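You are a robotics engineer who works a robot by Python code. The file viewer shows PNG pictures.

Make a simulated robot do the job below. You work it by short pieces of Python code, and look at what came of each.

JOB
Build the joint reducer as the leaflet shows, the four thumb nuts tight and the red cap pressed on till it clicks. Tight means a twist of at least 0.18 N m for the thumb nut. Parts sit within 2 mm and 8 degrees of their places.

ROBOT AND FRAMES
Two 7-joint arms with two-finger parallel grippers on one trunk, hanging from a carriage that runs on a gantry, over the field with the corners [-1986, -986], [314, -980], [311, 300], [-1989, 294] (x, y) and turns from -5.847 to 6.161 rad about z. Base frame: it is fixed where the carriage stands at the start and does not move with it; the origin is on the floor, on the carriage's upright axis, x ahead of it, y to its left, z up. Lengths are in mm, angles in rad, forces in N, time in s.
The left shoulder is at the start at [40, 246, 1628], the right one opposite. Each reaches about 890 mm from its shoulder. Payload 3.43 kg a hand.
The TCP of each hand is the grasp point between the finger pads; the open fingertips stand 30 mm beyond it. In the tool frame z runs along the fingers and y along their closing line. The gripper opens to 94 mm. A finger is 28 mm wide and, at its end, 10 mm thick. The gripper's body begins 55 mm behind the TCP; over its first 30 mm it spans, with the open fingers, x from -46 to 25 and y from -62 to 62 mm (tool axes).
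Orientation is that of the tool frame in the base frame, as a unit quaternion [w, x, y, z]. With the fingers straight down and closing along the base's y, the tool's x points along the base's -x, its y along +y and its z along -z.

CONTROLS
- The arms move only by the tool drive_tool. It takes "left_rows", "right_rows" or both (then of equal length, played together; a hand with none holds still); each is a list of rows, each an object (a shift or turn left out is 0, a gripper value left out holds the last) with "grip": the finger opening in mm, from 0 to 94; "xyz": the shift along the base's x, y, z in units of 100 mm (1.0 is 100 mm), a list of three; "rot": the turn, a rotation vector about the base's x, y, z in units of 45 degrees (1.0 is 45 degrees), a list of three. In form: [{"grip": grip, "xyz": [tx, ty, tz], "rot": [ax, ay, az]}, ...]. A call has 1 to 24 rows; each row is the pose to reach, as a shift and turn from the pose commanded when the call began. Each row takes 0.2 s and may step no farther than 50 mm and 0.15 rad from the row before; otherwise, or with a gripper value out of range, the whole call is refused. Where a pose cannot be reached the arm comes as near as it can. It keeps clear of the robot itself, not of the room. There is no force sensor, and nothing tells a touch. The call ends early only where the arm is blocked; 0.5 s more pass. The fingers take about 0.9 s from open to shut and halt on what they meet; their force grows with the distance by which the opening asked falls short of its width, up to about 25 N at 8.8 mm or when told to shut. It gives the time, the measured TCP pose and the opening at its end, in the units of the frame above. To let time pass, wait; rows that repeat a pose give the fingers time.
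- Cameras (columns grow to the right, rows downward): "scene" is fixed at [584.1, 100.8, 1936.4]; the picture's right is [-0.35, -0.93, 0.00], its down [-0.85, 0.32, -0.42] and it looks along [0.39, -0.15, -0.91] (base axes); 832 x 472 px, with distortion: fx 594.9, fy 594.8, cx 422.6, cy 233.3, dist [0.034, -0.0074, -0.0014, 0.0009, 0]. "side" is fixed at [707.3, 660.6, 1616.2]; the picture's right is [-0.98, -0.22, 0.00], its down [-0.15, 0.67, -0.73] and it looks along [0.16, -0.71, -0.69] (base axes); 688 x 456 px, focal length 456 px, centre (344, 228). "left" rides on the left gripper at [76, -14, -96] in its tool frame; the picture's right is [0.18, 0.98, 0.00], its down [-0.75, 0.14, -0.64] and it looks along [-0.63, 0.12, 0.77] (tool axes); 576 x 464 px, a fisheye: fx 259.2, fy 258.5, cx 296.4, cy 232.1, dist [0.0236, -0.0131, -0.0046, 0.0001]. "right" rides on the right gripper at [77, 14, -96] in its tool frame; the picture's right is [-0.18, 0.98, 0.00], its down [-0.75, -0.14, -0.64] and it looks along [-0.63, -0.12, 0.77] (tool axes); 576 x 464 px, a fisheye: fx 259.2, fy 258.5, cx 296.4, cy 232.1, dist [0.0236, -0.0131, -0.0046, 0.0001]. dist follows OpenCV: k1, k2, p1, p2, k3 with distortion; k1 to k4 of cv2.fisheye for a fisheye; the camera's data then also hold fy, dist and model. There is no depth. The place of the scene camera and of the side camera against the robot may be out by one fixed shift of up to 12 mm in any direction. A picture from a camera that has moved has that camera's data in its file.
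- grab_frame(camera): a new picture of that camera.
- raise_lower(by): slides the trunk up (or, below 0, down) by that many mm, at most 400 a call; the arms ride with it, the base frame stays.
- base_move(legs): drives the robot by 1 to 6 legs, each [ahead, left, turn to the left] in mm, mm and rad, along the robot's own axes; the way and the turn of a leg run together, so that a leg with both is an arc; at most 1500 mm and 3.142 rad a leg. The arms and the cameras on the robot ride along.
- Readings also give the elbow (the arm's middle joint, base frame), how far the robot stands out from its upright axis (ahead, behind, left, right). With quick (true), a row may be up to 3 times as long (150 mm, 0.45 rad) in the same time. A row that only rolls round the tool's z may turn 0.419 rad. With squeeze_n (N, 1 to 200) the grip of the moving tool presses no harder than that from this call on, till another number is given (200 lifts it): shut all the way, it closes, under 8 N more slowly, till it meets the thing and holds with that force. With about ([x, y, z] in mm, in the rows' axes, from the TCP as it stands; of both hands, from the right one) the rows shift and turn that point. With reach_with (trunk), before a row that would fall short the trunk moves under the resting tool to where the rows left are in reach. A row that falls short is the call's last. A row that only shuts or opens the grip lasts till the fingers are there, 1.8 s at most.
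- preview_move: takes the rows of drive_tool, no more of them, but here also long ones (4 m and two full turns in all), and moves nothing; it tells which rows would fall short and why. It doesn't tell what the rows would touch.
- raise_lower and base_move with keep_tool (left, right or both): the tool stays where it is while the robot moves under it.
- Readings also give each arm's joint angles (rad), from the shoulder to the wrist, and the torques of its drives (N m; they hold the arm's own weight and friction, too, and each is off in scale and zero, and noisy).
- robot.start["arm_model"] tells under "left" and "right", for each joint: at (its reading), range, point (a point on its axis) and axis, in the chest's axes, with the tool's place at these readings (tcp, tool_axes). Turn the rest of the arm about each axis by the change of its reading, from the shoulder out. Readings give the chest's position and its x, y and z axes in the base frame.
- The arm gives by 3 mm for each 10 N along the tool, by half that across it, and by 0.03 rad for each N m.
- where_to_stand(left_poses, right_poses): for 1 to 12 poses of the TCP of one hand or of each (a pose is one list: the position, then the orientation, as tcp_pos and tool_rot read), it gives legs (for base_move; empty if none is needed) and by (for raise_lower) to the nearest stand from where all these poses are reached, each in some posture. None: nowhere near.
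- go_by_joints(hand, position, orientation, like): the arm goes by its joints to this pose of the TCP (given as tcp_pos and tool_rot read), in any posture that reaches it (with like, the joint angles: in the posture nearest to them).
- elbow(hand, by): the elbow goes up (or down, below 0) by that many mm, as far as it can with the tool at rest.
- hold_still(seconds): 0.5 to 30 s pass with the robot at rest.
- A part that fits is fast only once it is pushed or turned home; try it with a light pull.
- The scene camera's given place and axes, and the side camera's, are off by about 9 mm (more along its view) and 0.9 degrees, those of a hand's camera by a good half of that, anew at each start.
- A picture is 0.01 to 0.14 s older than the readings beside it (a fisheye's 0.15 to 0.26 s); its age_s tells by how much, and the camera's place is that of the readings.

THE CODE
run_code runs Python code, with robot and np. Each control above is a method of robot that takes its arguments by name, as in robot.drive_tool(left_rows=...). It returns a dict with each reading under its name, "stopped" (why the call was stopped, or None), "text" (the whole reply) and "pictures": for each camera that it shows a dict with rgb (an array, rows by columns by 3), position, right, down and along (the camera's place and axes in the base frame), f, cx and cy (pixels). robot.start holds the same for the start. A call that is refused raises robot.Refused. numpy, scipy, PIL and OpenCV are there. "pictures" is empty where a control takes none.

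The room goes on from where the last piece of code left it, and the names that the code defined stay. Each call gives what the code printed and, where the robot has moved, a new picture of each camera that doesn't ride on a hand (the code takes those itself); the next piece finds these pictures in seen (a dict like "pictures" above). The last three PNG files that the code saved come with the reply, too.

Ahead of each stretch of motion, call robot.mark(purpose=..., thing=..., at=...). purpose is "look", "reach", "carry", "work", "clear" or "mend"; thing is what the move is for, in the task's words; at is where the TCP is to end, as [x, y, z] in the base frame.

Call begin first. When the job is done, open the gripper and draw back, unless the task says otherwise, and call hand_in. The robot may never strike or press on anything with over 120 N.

Request:
begin()

```text
The code runs in /workdir/runs/start0.
clock: 0.0
left_tcp_pos: [475.5, 209.9, 1119.9]
left_tool_rot: [0.0, 0.0, 1.0, 0.001]
left_finger_gap: 94.0
left_joint angles: [0.131, -0.007, -0.093, 1.566, 0.038, -1.696, 0.056]
left_joint torques: [11.64, -0.04, 0.07, 7.38, 0.08, 0.2, -0.12]
left_elbow: [116.1, 243.8, 1295.7]
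right_tcp_pos: [578.9, -276.2, 1179.9]
right_tool_rot: [-0.001, 0.0, 1.0, 0.001]
right_finger_gap: 93.9
right_joint angles: [0.461, 0.019, 0.077, 1.283, -0.093, -1.745, 0.014]
right_joint torques: [17.36, 1.64, -0.81, 10.03, 0.23, 0.02, 0.1]
right_elbow: [217.6, -254.6, 1336.8]
trunk travel left (down, up): [-781.0, 0.0]
robot x, y, heading: [-0.5, 1.8, 0.001]
stands out: [625.0, 94.0, 304.0, 338.0]
chest position: [-0.7, 0.1, 1629.0]
chest axes: [[1.0, 0.0, 0.0], [0.0, 1.0, 0.0], [0.0, 0.0, 1.0]]
at 0 s; pictures: scene, side
```

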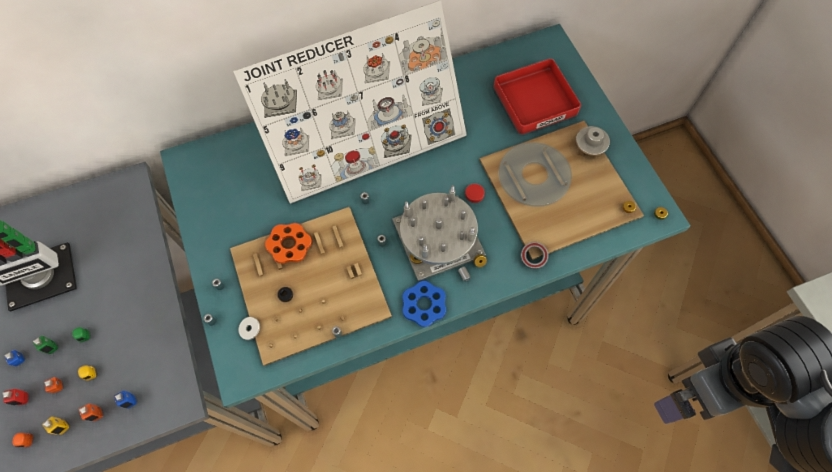

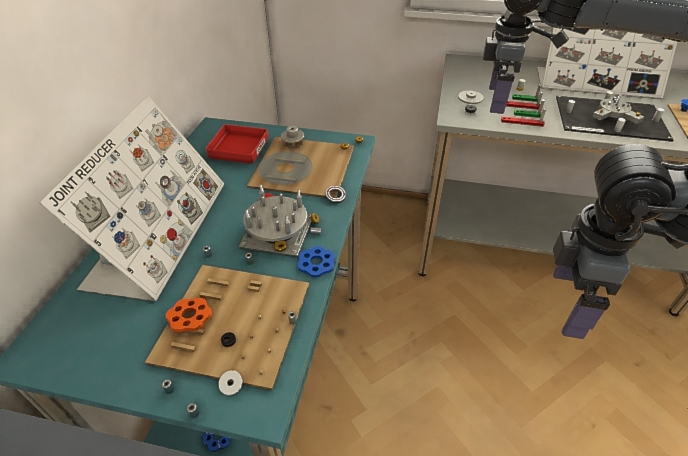

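```python
import numpy as np, cv2, os
from PIL import Image
print(os.getcwd())
S=robot.start
print(S.keys())
for k,v in S.items():
    if k not in('pictures','text'): print(k,v)
for c,p in S['pictures'].items():
    print(c,{k:v for k,v in p.items() if k!='rgb'})
def crop(img,box,s,name):
    x0,y0,x1,y1=box
    im=cv2.resize(np.ascontiguousarray(img[y0:y1,x0:x1]),None,fx=s,fy=s,interpolation=cv2.INTER_CUBIC)
    Image.fromarray(im).save(name)
sc=S['pictures']['scene']['rgb']; sd=S['pictures']['side']['rgb']
crop(sc,(225,0,480,205),5,'a.png')
crop(sc,(190,110,700,380),3,'b.png')
crop(sd,(20,90,390,430),3.5,'c.png')
```

```text
/workdir/runs/start0
dict_keys(['stopped', 'text', 'clock', 'left_tcp_pos', 'left_tool_rot', 'left_finger_gap', 'left_joint angles', 'left_joint torques', 'left_elbow', 'right_tcp_pos', 'right_tool_rot', 'right_finger_gap', 'right_joint angles', 'right_joint torques', 'right_elbow', 'trunk travel left (down, up)', 'robot x, y, heading', 'stands out', 'chest position', 'chest axes', 'pictures', 'arm_model'])
stopped None
clock 0.0
left_tcp_pos [475.5, 209.9, 1119.9]
left_tool_rot [0.0, 0.0, 1.0, 0.001]
left_finger_gap 94.0
left_joint angles [0.131, -0.007, -0.093, 1.566, 0.038, -1.696, 0.056]
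left_joint torques [11.64, -0.04, 0.07, 7.38, 0.08, 0.2, -0.12]
left_elbow [116.1, 243.8, 1295.7]
right_tcp_pos [578.9, -276.2, 1179.9]
right_tool_rot [-0.001, 0.0, 1.0, 0.001]
right_finger_gap 93.9
right_joint angles [0.461, 0.019, 0.077, 1.283, -0.093, -1.745, 0.014]
right_joint torques [17.36, 1.64, -0.81, 10.03, 0.23, 0.02, 0.1]
right_elbow [217.6, -254.6, 1336.8]
trunk travel left (down, up) [-781.0, 0.0]
robot x, y, heading [-0.5, 1.8, 0.001]
stands out [625.0, 94.0, 304.0, 338.0]
chest position [-0.7, 0.1, 1629.0]
chest axes [[1.0, 0.0, 0.0], [0.0, 1.0, 0.0], [0.0, 0.0, 1.0]]
arm_model {'left': {'at': [0.13038, -0.0075, -0.09268, 1.56573, 0.03752, -1.69629, 0.0555], 'range': [[-1.15192, 2.96706], [-0.40143, 2.56563], [-2.56563, 2.56563], [0.03491, 2.51327], [-1.46608, 1.46608], [-2.00713, 2.00713], [-3.00197, 3.00197]], 'point': [[40.0, 173.2, 0.0], [40.0, 246.2, 0.0], [53.2, 245.4, -100.8], [114.9, 240.8, -331.8], [398.4, 214.3, -327.5], [475.8, 210.0, -317.7], [475.8, 210.0, -372.7]], 'axis': [[0.0, -1.0, 0.0], [0.9915, 0.0, 0.13], [-0.13, 0.0074, 0.9915], [-0.0927, -0.9957, -0.0047], [-0.1249, 0.007, 0.9921], [-0.0556, -0.9985, 0.0], [0.0, 0.0, 1.0]], 'slides': [False, False, False, False, False, False, False], 'tcp': [475.8, 210.0, -507.7], 'tool_axes': [[-1.0, 0.0001, 0.0], [0.0001, 1.0, 0.0], [0.0, 0.0, -1.0]]}, 'right': {'at': [0.46024, 0.01937, 0.07732, 1.28369, -0.09268, -1.74446, 0.01326], 'range': [[-1.15192, 2.96706], [-0.40143, 2.56563], [-2.56563, 2.56563], [0.03491, 2.51327], [-1.46608, 1.46608], [-2.00713, 2.00713], [-3.00197, 3.00197]], 'point': [[40.0, -173.2, 0.0], [40.0, -246.2, 0.0], [85.1, -248.1, -91.0], [218.4, -255.1, -289.6], [501.7, -277.5, -271.6], [578.7, -276.5, -258.0], [578.7, -276.4, -313.0]], 'axis': [[0.0, -1.0, 0.0], [-0.8959, 0.0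, -0.4442], [0.4441, -0.0193, -0.8958], [-0.0777, -0.9968, -0.017], [0.1732, 0.0033, -0.9849], [0.0135, -0.9999, -0.001], [0.0004, 0.001, -1.0]], 'slides': [False, False, False, False, False, False, False], 'tcp': [578.7, -276.3, -448.0], 'tool_axes': [[-1.0, -0.0003, -0.0004], [-0.0003, 1.0, 0.001], [0.0004, 0.001, -1.0]]}}
scene {'position': array([ 584.1,  100.8, 1936.4]), 'right': array([-0.3549, -0.9349,  0.    ]), 'down': array([-0.85  ,  0.3227, -0.4164]), 'along': array([ 0.3893, -0.1478, -0.9092]), 'f': 594.9, 'cx': 422.6, 'cy': 233.3, 'fy': 594.8, 'dist': array([ 0.034 , -0.0074, -0.0014,  0.0009,  0.    ]), 'model': 'radial', 'age_s': 0.093}
right {'position': array([ 502.6, -262.1, 1276.4]), 'right': array([0.1833, 0.9831, 0.0022]), 'down': array([ 0.7532, -0.1419,  0.6423]), 'along': array([ 0.6318, -0.1161, -0.7665]), 'f': 259.2, 'cx': 296.4, 'cy': 232.1, 'fy': 258.5, 'dist': array([ 0.0236, -0.0131, -0.0046,  0.0001]), 'model': 'fisheye', 'age_s': 0.18}
left {'position': array([ 400.3,  196.1, 1216.4]), 'right': array([-1.831e-01,  9.831e-01, -4.000e-04]), 'down': array([0.7547, 0.1408, 0.6408]), 'along': array([ 0.6299,  0.117 , -0.7677]), 'f': 259.2, 'cx': 296.4, 'cy': 232.1, 'fy': 258.5, 'dist': array([ 0.0236, -0.0131, -0.0046,  0.0001]), 'model': 'fisheye', 'age_s': 0.23}
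side {'position': array([ 707.3,  660.6, 1616.2]), 'right': array([-0.976 , -0.2178,  0.    ]), 'down': array([-0.1498,  0.6716, -0.7256]), 'along': array([ 0.158 , -0.7082, -0.6881]), 'f': 456.3, 'cx': 344.0, 'cy': 228.0, 'age_s': 0.095}
at 0 s; pictures: a.png, b.png, c.png
```

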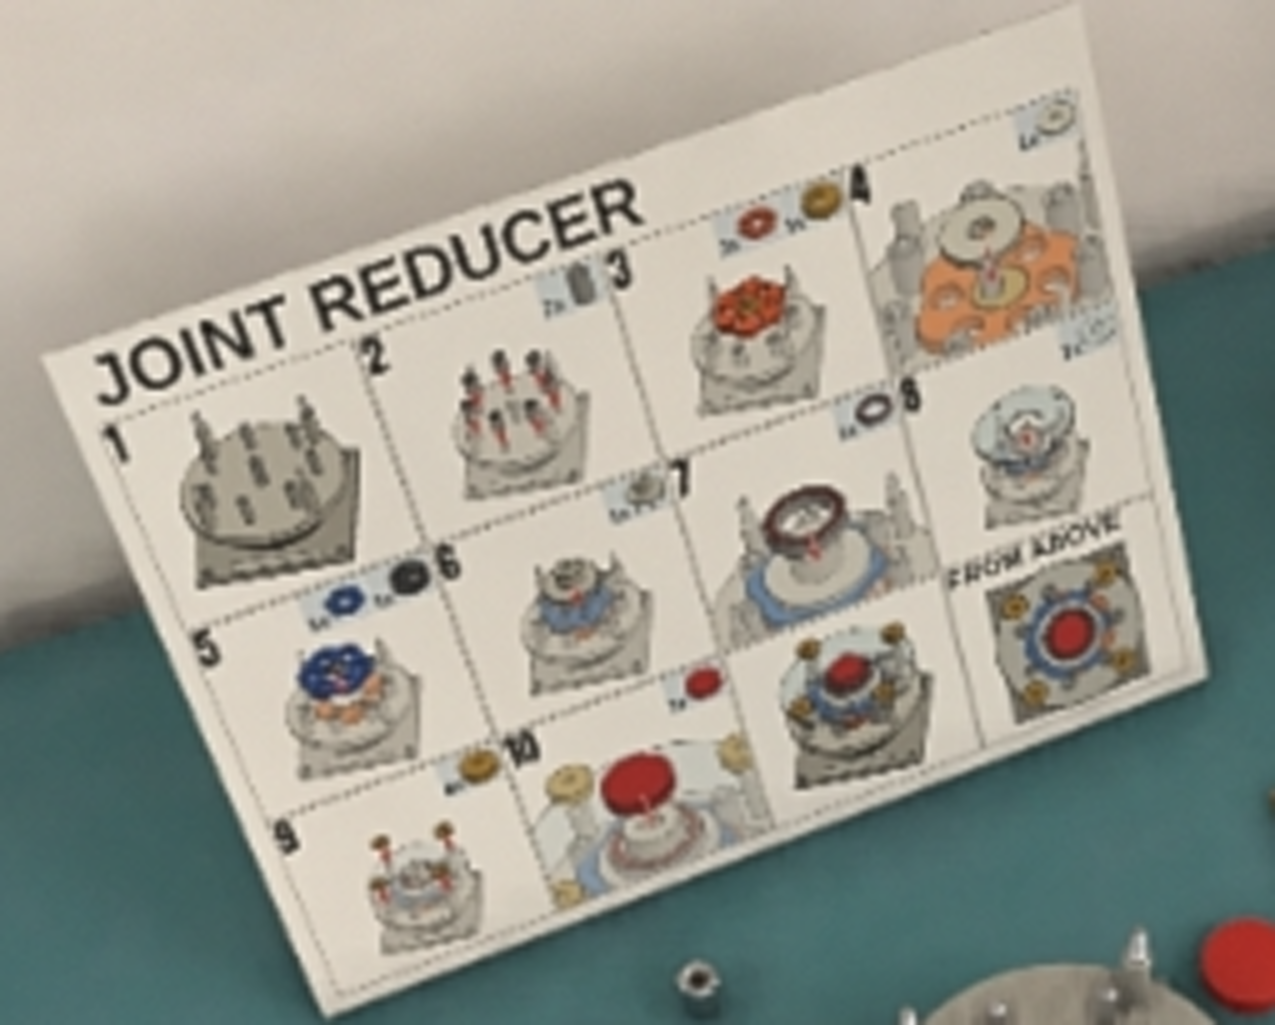

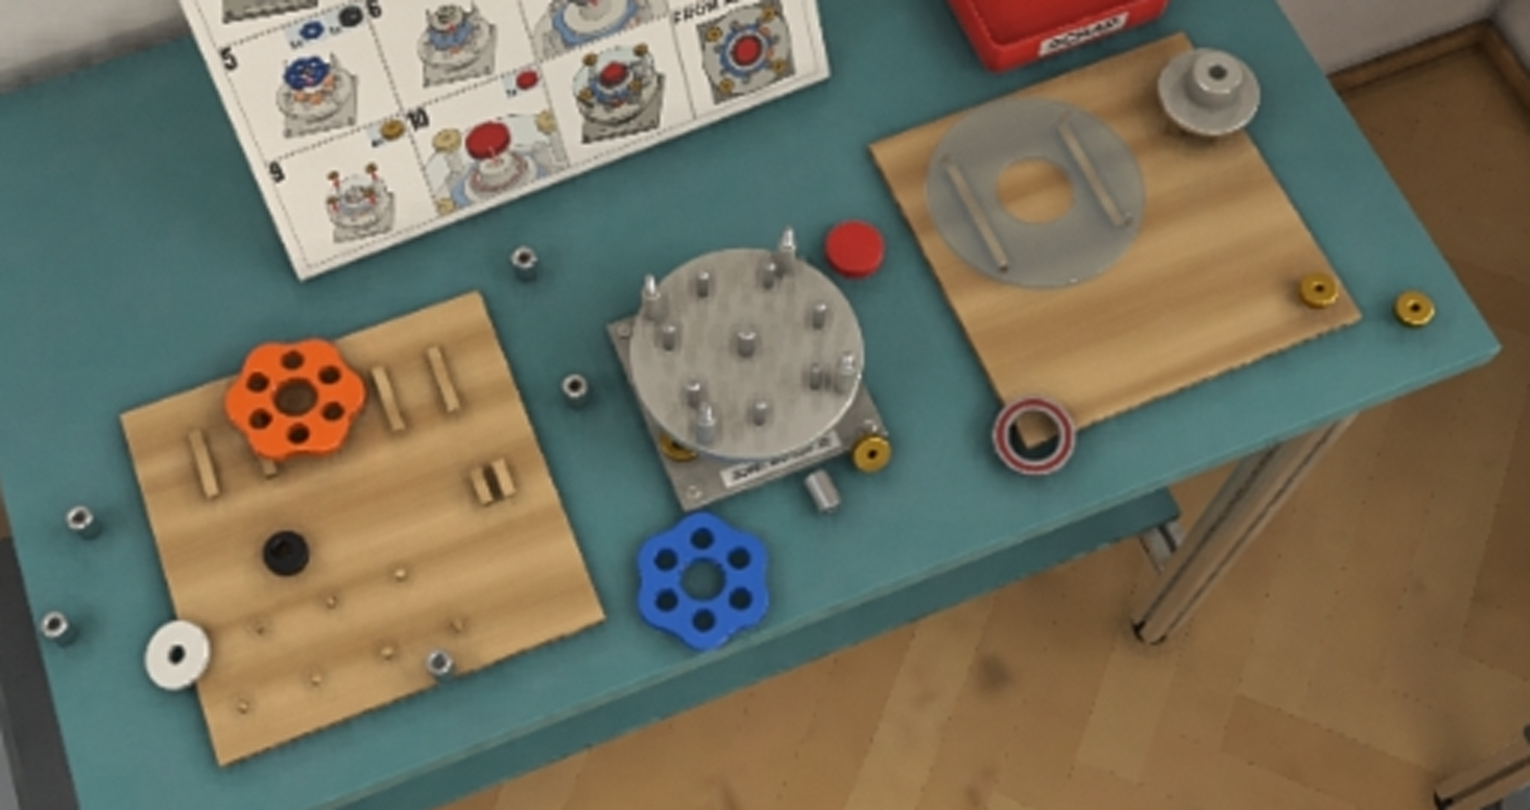

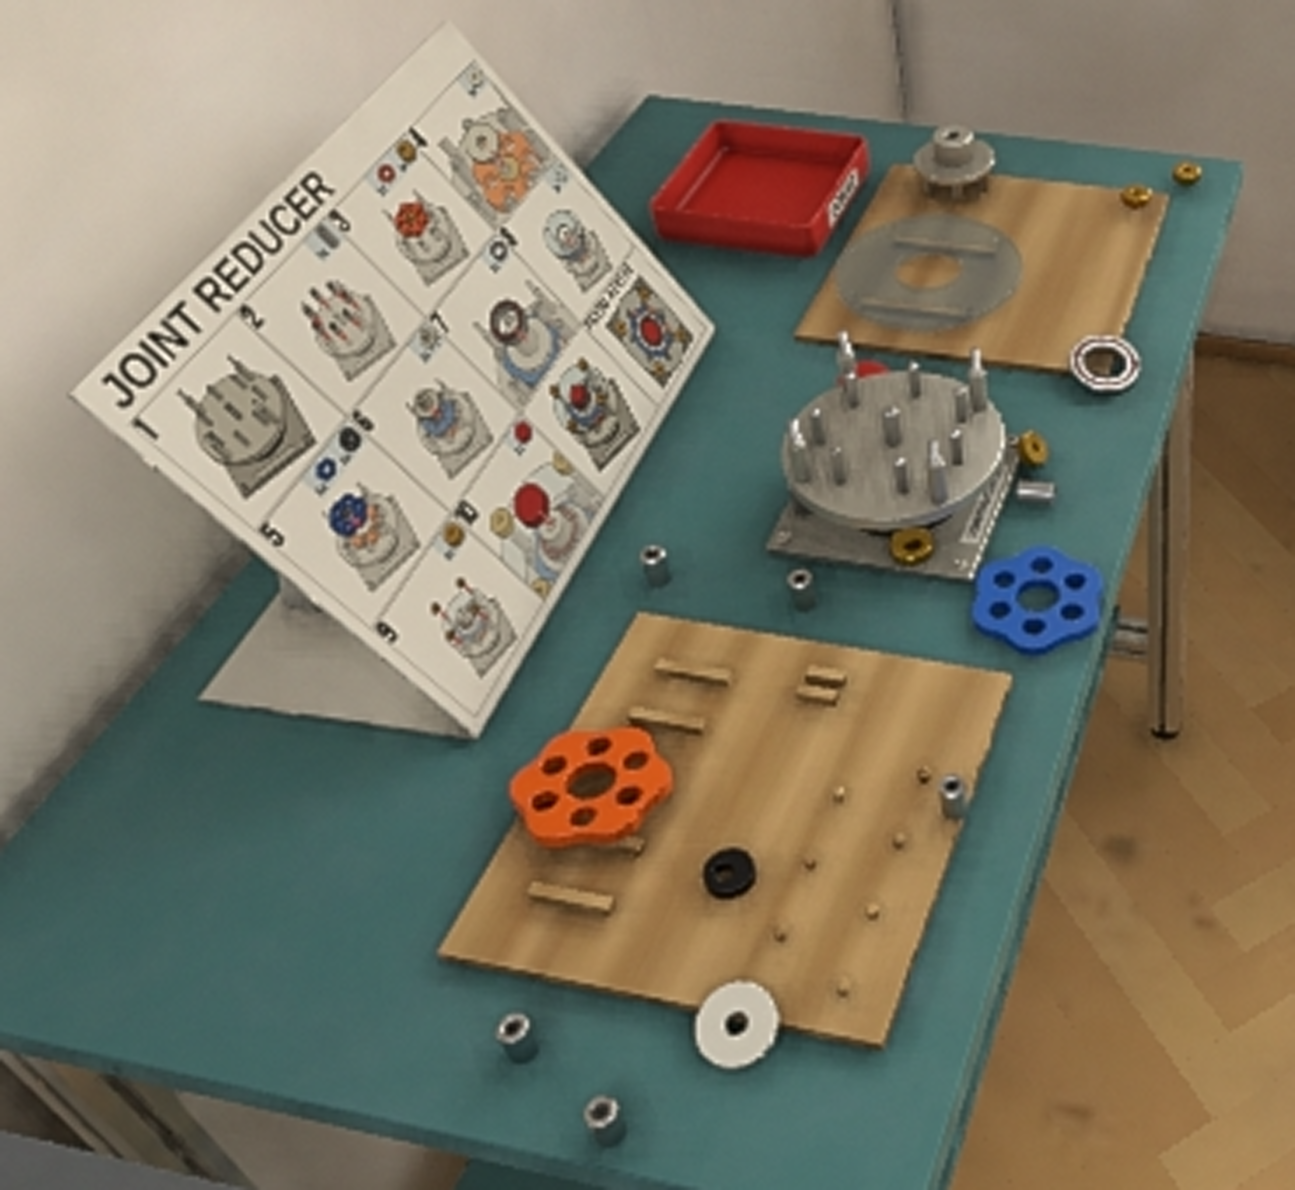

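```python
def avg(cam,n=8):
    acc=None
    for i in range(n):
        r=robot.grab_frame(camera=cam); p=r['pictures'][cam]
        acc=p['rgb'].astype(float) if acc is None else acc+p['rgb']
    q=dict(p); q['rgb']=np.clip(acc/n+.5,0,255).astype(np.uint8); q['rgbf']=acc/n
    return q
P0={c:avg(c,8) for c in ['scene','side','left','right']}
def crop(img,box,s,name):
    x0,y0,x1,y1=box
    im=cv2.resize(np.ascontiguousarray(img[y0:y1,x0:x1]),None,fx=s,fy=s,interpolation=cv2.INTER_LANCZOS4)
    Image.fromarray(im).save(name)
crop(P0['left']['rgb'],(0,0,576,464),2,'a.png')
crop(P0['right']['rgb'],(0,0,576,464),2,'b.png')
crop(P0['scene']['rgb'],(370,160,510,335),7,'c.png')
```

```text
at 0 s; pictures: a.png, b.png, c.png
```

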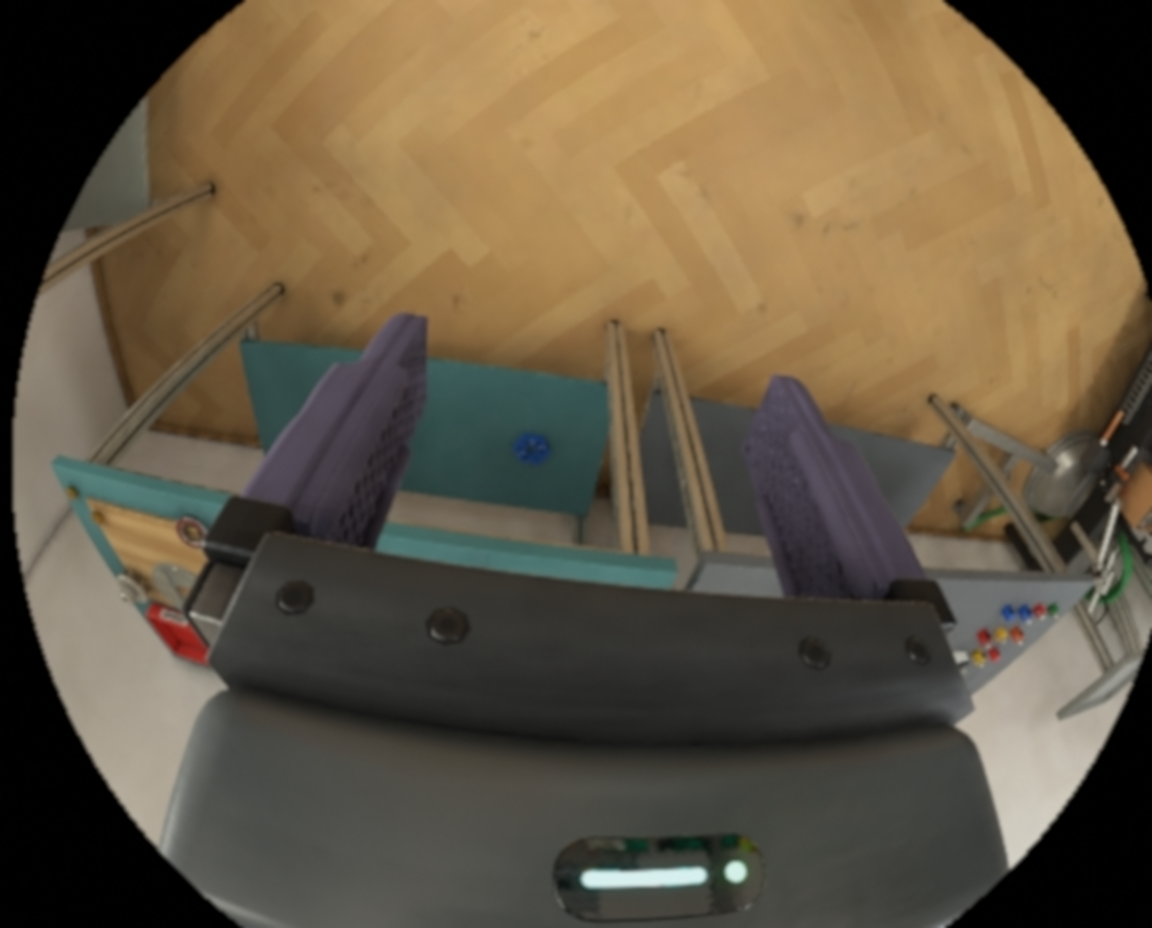

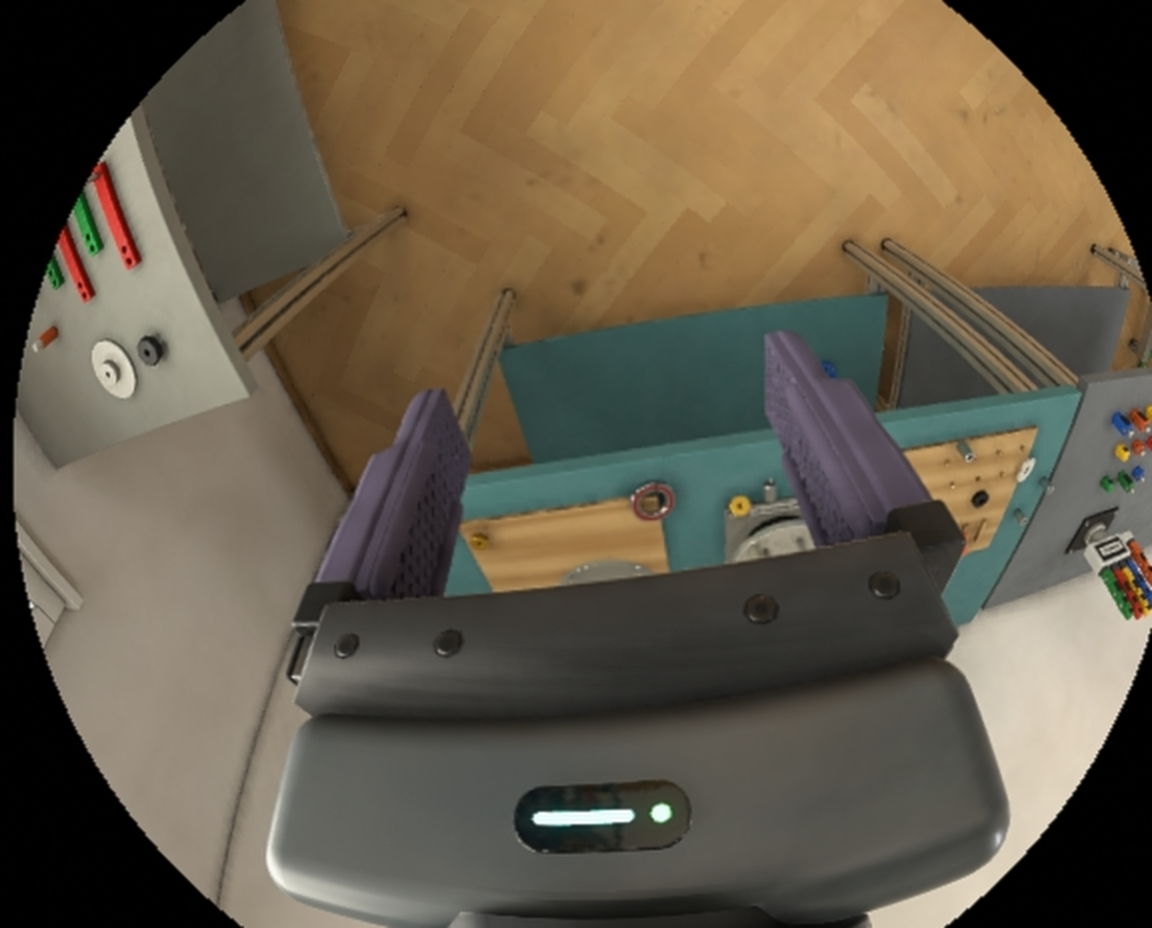

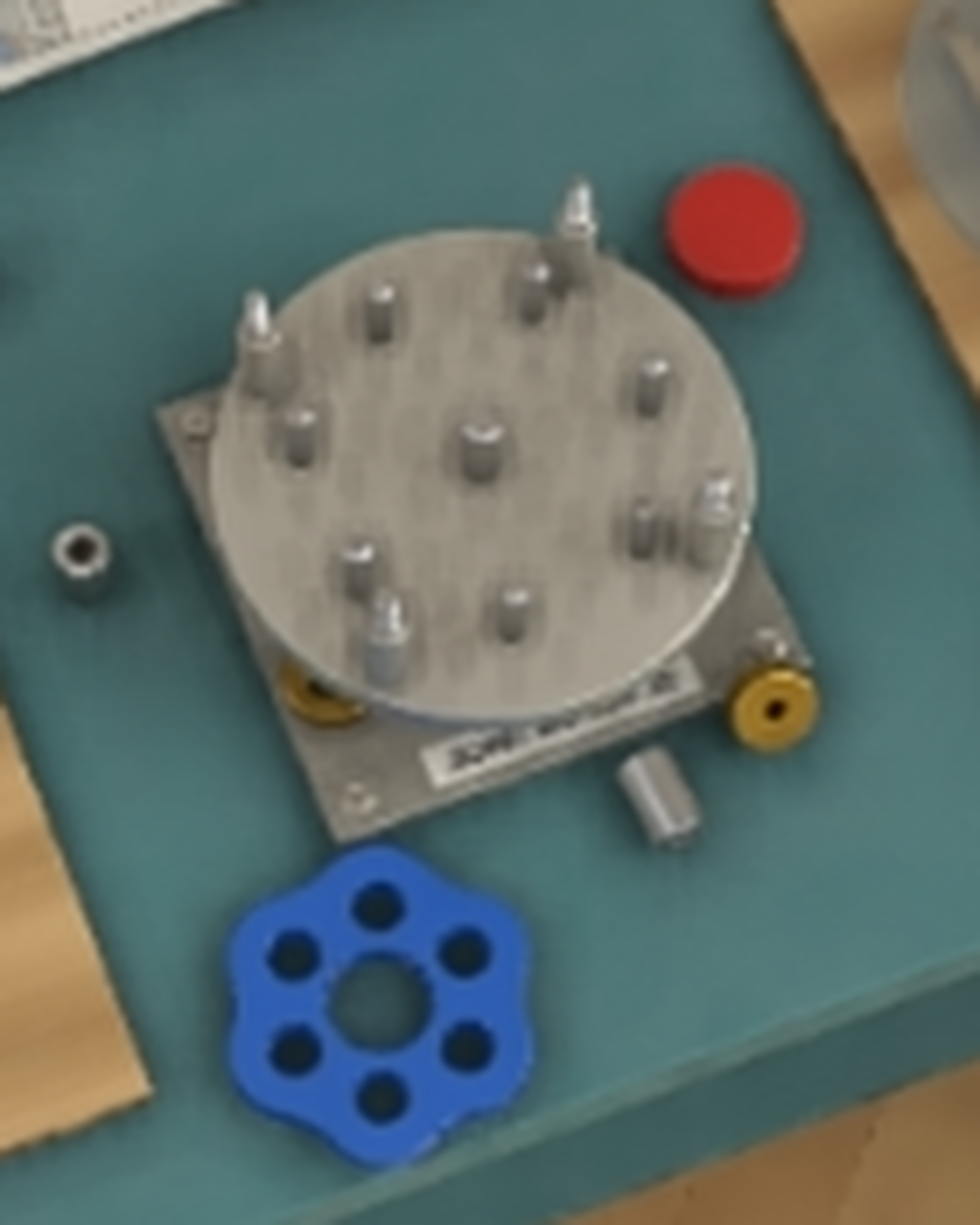

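```python
src = r'''
import numpy as np, cv2
from PIL import Image
from scipy.spatial.transform import Rotation as Rot
from scipy.optimize import least_squares
def camR(p):
    R=np.array([p['right'],p['down'],p['along']],float)
    U,s,Vt=np.linalg.svd(R); return U@Vt
def proj(p,X):
    X=np.asarray(X,float); one=X.ndim==1; X=np.atleast_2d(X)
    c=(X-p['position'])@camR(p).T
    fx=p['f']; fy=p.get('fy',fx); m=p.get('model')
    if m=='fisheye':
        r=np.hypot(c[:,0],c[:,1])+1e-12; th=np.arctan2(r,c[:,2]); k=p['dist']; t2=th*th
        td=th*(1+k[0]*t2+k[1]*t2**2+k[2]*t2**3+k[3]*t2**4)
        x=c[:,0]/r*td; y=c[:,1]/r*td
    else:
        x=c[:,0]/c[:,2]; y=c[:,1]/c[:,2]
        if m=='radial':
            k1,k2,p1,p2,k3=p['dist']; r2=x*x+y*y; g=1+k1*r2+k2*r2*r2+k3*r2**3
            x,y=x*g+2*p1*x*y+p2*(r2+2*x*x), y*g+p1*(r2+2*y*y)+2*p2*x*y
    o=np.stack([fx*x+p['cx'],fy*y+p['cy']],1)
    return o[0] if one else o
def ray(p,uv):
    uv=np.asarray(uv,float); one=uv.ndim==1; uv=np.atleast_2d(uv)
    fx=p['f']; fy=p.get('fy',fx); m=p.get('model')
    x=(uv[:,0]-p['cx'])/fx; y=(uv[:,1]-p['cy'])/fy
    if m=='fisheye':
        td=np.hypot(x,y)+1e-12; th=td.copy(); k=p['dist']
        for i in range(12):
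            t2=th*th; f=th*(1+k[0]*t2+k[1]*t2**2+k[2]*t2**3+k[3]*t2**4)-td
            d=1+3*k[0]*t2+5*k[1]*t2**2+7*k[2]*t2**3+9*k[3]*t2**4; th-=f/d
        c=np.stack([x/td*np.sin(th),y/td*np.sin(th),np.cos(th)],1)
    else:
        if m=='radial':
            k1,k2,p1,p2,k3=p['dist']; xd,yd=x.copy(),y.copy()
            for i in range(12):
                r2=x*x+y*y; g=1+k1*r2+k2*r2*r2+k3*r2**3
                x,y=(xd-2*p1*x*y-p2*(r2+2*x*x))/g,(yd-p1*(r2+2*y*y)-2*p2*x*y)/g
        c=np.stack([x,y,np.ones_like(x)],1); c/=np.linalg.norm(c,axis=1)[:,None]
    o=c@camR(p)
    return o[0] if one else o
def onz(p,uv,z):
    d=ray(p,uv); t=(z-p['position'][2])/d[...,2]
    return p['position']+d*np.asarray(t)[...,None]
def tri(obs):
    A=np.zeros((3,3)); b=np.zeros(3)
    for p,uv in obs:
        d=ray(p,uv); M=np.eye(3)-np.outer(d,d); A+=M; b+=M@p['position']
    X=np.linalg.solve(A,b)
    return X,[np.round(proj(p,X)-uv,1) for p,uv in obs]
def crop(img,box,s,name=None,grid=0):
    x0,y0,x1,y1=box
    im=cv2.resize(np.ascontiguousarray(img[y0:y1,x0:x1]),None,fx=s,fy=s,interpolation=cv2.INTER_LANCZOS4)
    if grid:
        for x in range((x0//grid+1)*grid,x1,grid):
            u=int((x-x0+.5)*s); cv2.line(im,(u,0),(u,8),(255,255,0),1); cv2.putText(im,str(x),(u-12,20),0,.4,(255,255,0),1)
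        for y in range((y0//grid+1)*grid,y1,grid):
            v=int((y-y0+.5)*s); cv2.line(im,(0,v),(8,v),(255,255,0),1); cv2.putText(im,str(y),(10,v+4),0,.4,(255,255,0),1)
    if name: Image.fromarray(im).save(name)
    return im
def planeview(p,O,ex,ey,w,h,s):
    # picture of the plane through O (centre), ex to the right, ey downward; s px per mm
    us=(np.arange(int(w*s))+.5)/s-w/2; vs=(np.arange(int(h*s))+.5)/s-h/2
    U,V=np.meshgrid(us,vs)
    X=np.asarray(O,float)+U.reshape(-1,1)*np.asarray(ex,float)+V.reshape(-1,1)*np.asarray(ey,float)
    uv=proj(p,X).astype(np.float32).reshape(U.shape+(2,))
    return cv2.remap(p['rgb'],uv[...,0],uv[...,1],cv2.INTER_CUBIC)
def save(im,name): Image.fromarray(np.ascontiguousarray(im)).save(name)
'''
open('geo.py','w').write(src); exec(src)
sc=P0['scene']; sd=P0['side']
pairs={'tabFR':((689.5,226.5),(374.5,136.5)),'tabBR':((559.5,24),(205,117.5)),
'bL_fr':((391.3,315.7),(308.5,282.5)),'bL_fl':((263.7,365),(272.5,388.5)),'bL_bl':((230.3,247.7),(145.5,362.5)),'bL_br':((349.5,207.3),(202.5,265)),
'bR_bl':((479.7,158),(247,186)),'bR_fr':((643,215.5),(353.5,145.5)),
'orange':((288.5,242),(189,313)),'blue':((424.3,303),(316.5,260.7)),'white':((248.7,328),(230.3,382)),'black':((285,294),(228,339)),
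'r1':((364.5,195.8),(206.3,248.3)),'r2':((381.3,238.3),(248.3,255.3)),'r3':((216.3,282.5),(166.3,383.3)),'r4':((208,317.7),(191.7,407.5)),'r5':((336.3,330.5),(291.7,314.2)),
'rl':((463.7,273.3),(315.7,230.5)),'n1':((480.3,261),(315,218)),'n2':((629.3,206),(344.7,145.5)),'n3':((661.3,212.3),(359,138.7)),'hubtop':((595.5,134),(292.3,128.3)),
'bearing':((534.5,254.7),(335.5,193.7)),'cover':((534.7,173.5),(285,167.3)),'shaft':((438.5,221.5),(274.7,207.3)),
'leafBL':((290.3,203.3),(155.3,300.3)),'leafBR':((466.3,135.3),(224,183.7)),'leafTL':((233.3,70.7),(40,202.7)),'leafTR':((441,0.7),(148,96.3))}
for k,(a,b) in pairs.items():
    X,e=tri([(sc,a),(sd,b)]); print(k,X.round(1),e)
```

```text
tabFR [ 885.5 -603.2  815.5] [array([-0.5, -1.4]), array([0.9, 0.4])]
tabBR [1473.1 -594.6  816.2] [array([-0.2, -0.5]), array([0.4, 0.2])]
bL_fr [922.5  38.7 826.1] [array([-0.8, -2.4]), array([2.1, 0.8])]
bL_fl [919.1 293.  822.3] [array([-0.8, -2.8]), array([2.7, 1.1])]
bL_bl [1173.6  296.9  825.3] [array([-1.1, -2.2]), array([2.6, 0.9])]
bL_br [1175.2   42.6  826.9] [array([-1. , -2.3]), array([2.2, 0.9])]
bR_bl [1187.7 -260.5  824.4] [array([-0.4, -1.1]), array([0.8, 0.4])]
bR_fr [ 938.  -520.6  826.7] [array([-0.5, -1.3]), array([0.8, 0.4])]
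orange [1136.4  182.1  840.9] [array([-1. , -2.3]), array([2.3, 0.9])]
blue [923.4 -30.2 824.6] [array([-0.7, -2. ]), array([1.6, 0.7])]
white [996.5 301.2 829.4] [array([-1.1, -3. ]), array([3.1, 1.1])]
black [1036.   218.4  833.3] [array([-1. , -2.7]), array([2.7, 1. ])]
r1 [1179.5    6.   844.8] [array([-0.9, -2. ]), array([1.8, 0.8])]
r2 [1075.9    4.9  843.9] [array([-0.8, -2. ]), array([1.8, 0.7])]
r3 [1102.   335.6  844.9] [array([-1.3, -3. ]), array([3.4, 1.1])]
r4 [1038.7  366.   842.2] [array([-1.1, -2.9]), array([3.2, 1.1])]
r5 [925.5 145.7 850.7] [array([-0.9, -2.9]), array([2.6, 1. ])]
rl [ 951.5 -124.9  828.3] [array([-0.6, -1.7]), array([1.3, 0.5])]
n1 [ 963.5 -165.3  831.9] [array([-0.7, -2. ]), array([1.5, 0.6])]
n2 [ 962.4 -498.9  837.7] [array([-0.2, -0.7]), array([0.4, 0.2])]
n3 [ 928.9 -556.9  830.4] [array([-0.3, -0.8]), array([0.5, 0.2])]
hubtop [1124.2 -492.9  879.7] [array([-0.3, -0.8]), array([0.6, 0.3])]
bearing [ 936.2 -272.1  832.2] [array([-0.5, -1.4]), array([1. , 0.4])]
cover [1104.1 -350.4  837.7] [array([-0.5, -1.4]), array([1. , 0.5])]
shaft [1043.  -104.6  904.2] [array([-0.8, -2. ]), array([1.6, 0.7])]
leafBL [1231.4  156.4  823. ] [array([-1.3, -2.6]), array([2.8, 1. ])]
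leafBR [1253.3 -255.6  824.6] [array([-0.6, -1.4]), array([1.1, 0.5])]
leafTL [1375.2  166.8 1081.8] [array([-1.2, -1.9]), array([2.2, 0.9])]
leafTR [1400.7 -245.7 1078.4] [array([-0.5, -1.2]), array([0.9, 0.5])]
at 0 s; pictures: none, as the robot has not moved
```

```python
a=crop(sd['rgb'],(185,415,255,456),10); b=crop(P0['left']['rgb'],(235,204,305,245),10)
c=crop(sd['rgb'],(230,175,350,285),7); d=crop(sd['rgb'],(200,110,380,205),7)
save(np.vstack([np.hstack([a,b]),np.pad(d,((0,0),(0,140),(0,0)))]),'a.png')
save(c,'b.png')
TL=np.array([1375.2,166.8,1081.8]);TR=np.array([1400.7,-245.7,1078.4]);BL=np.array([1231.4,156.4,823.]);BR=np.array([1253.3,-255.6,824.6])
ex=(TR-TL+BR-BL); ex/=np.linalg.norm(ex); ey=(BL-TL+BR-TR); ey/=np.linalg.norm(ey)
LO=(TL+TR+BL+BR)/4; Lex,Ley=ex,ey
save(planeview(sc,LO,ex,ey,430,310,3.5),'c.png')
```

```text
at 0 s; pictures: a.png, b.png, c.png
```

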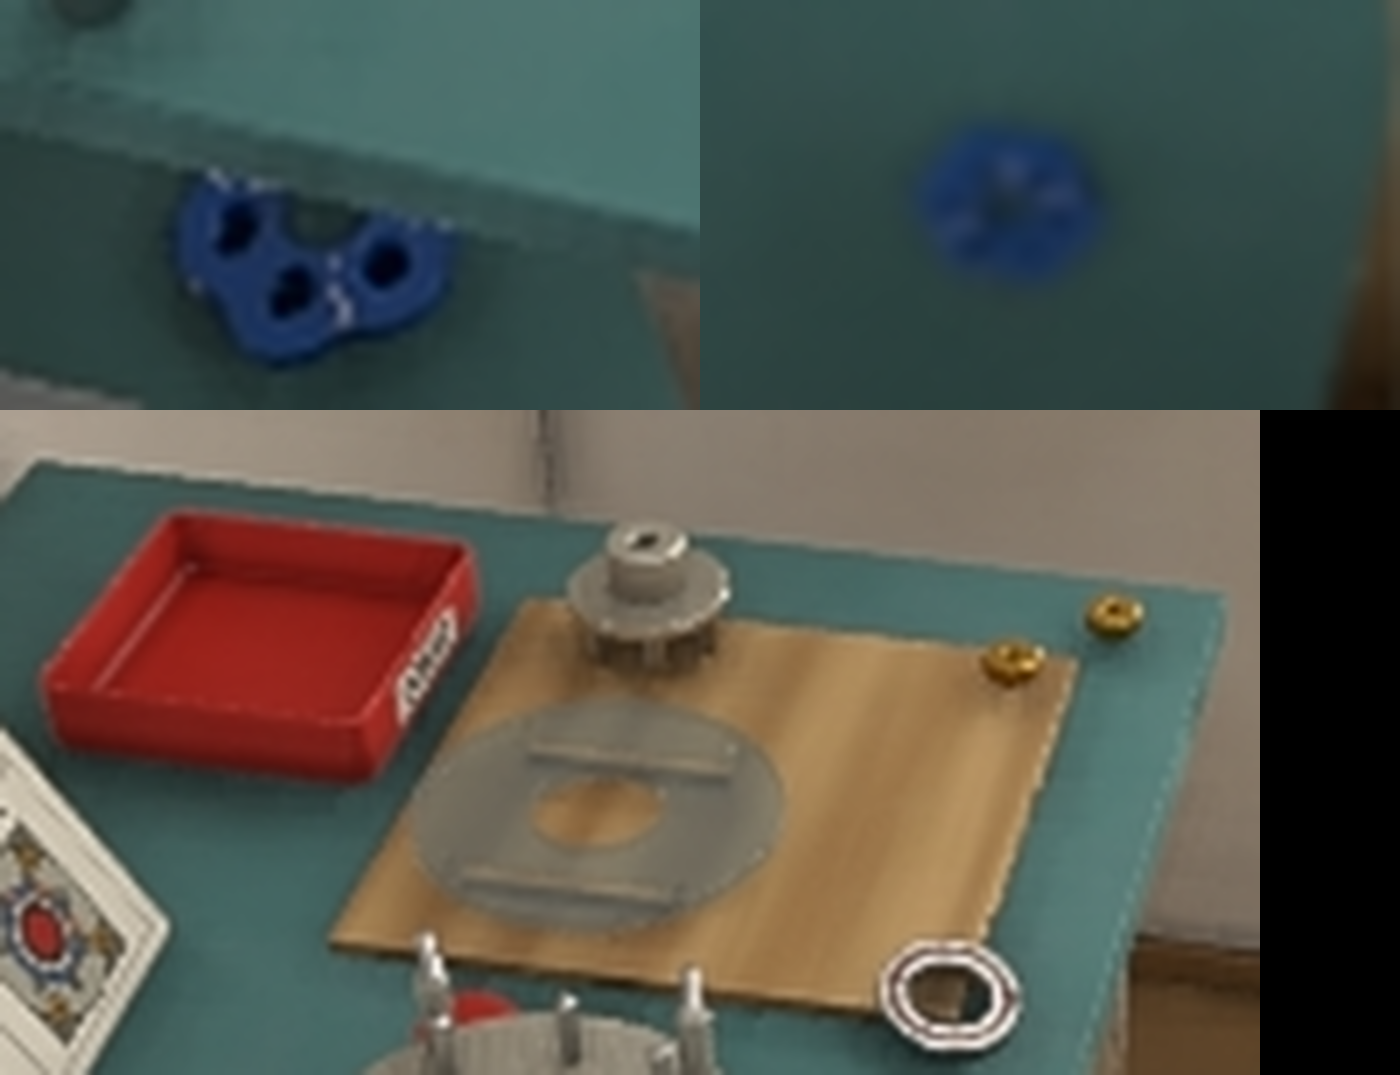

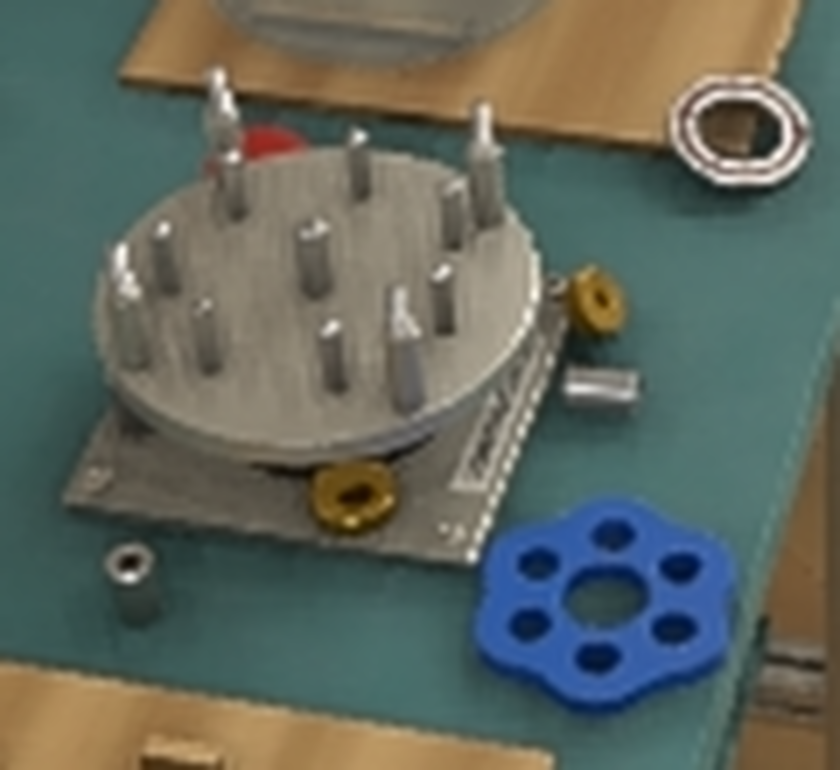

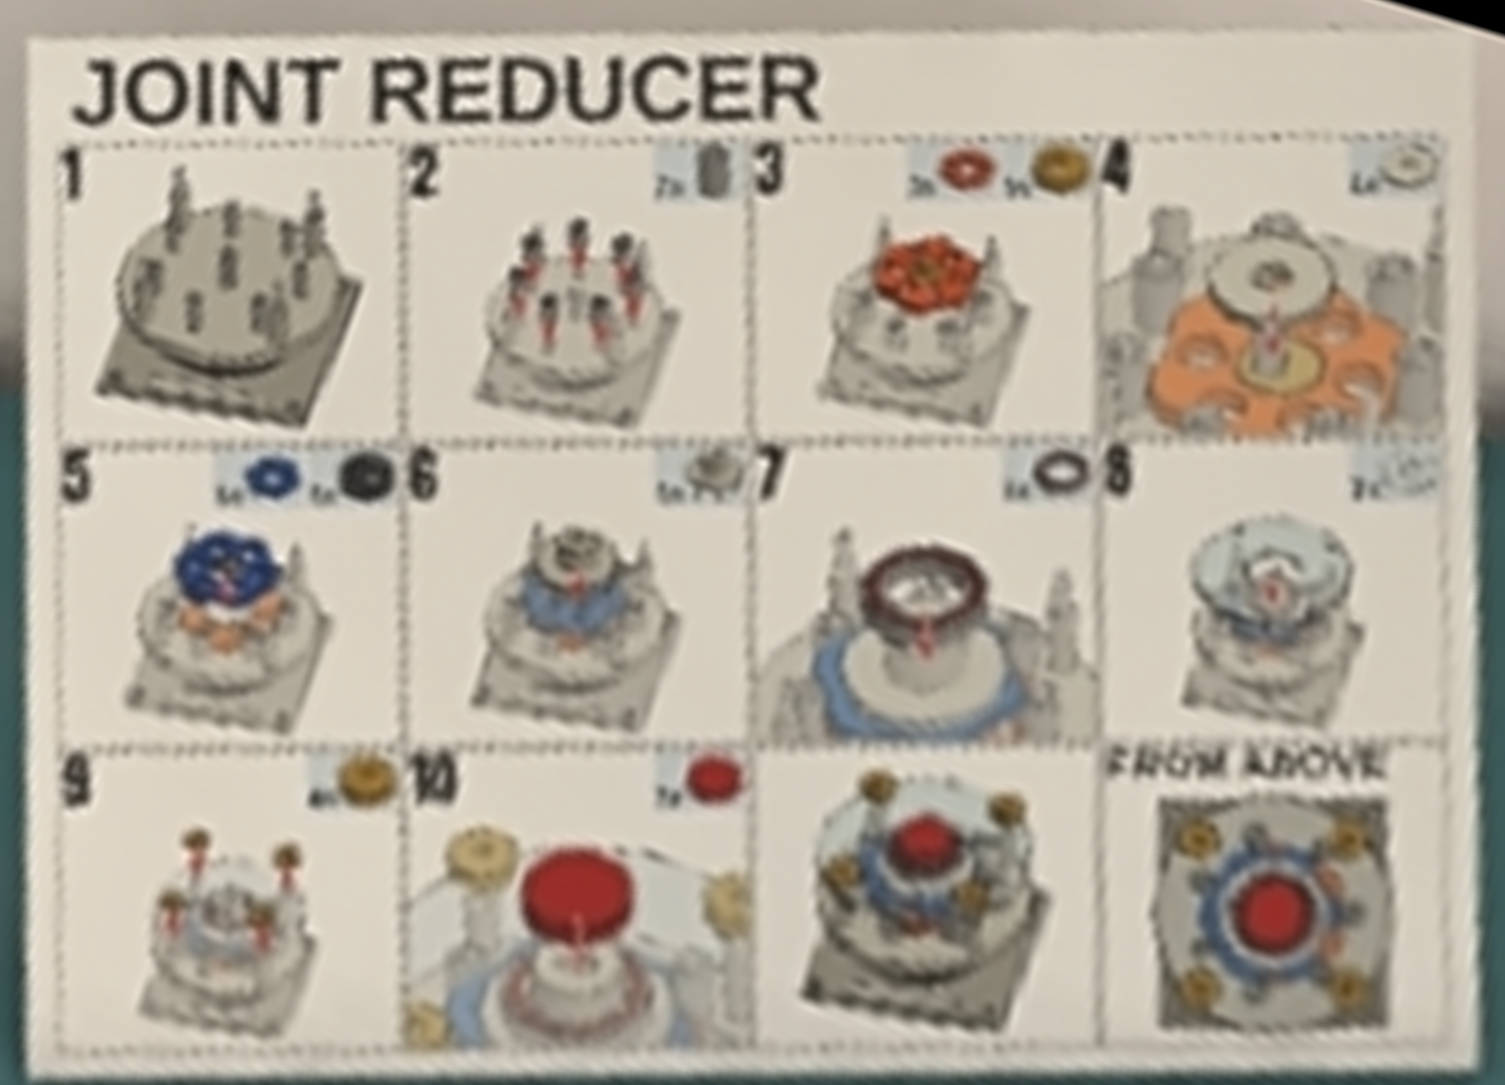

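```python
a=crop(sd['rgb'],(545,220,635,345),7); b=crop(sd['rgb'],(470,0,560,125),7)
save(np.hstack([a,b]),'a.png')
crop(sc['rgb'],(640,340,760,440),9,'b.png')
save(planeview(sc,[1070,-90,826],[0,-1,0],[-1,0,0],1000,420,1.6),'c.png')
```

```text
at 0 s; pictures: a.png, b.png, c.png
```

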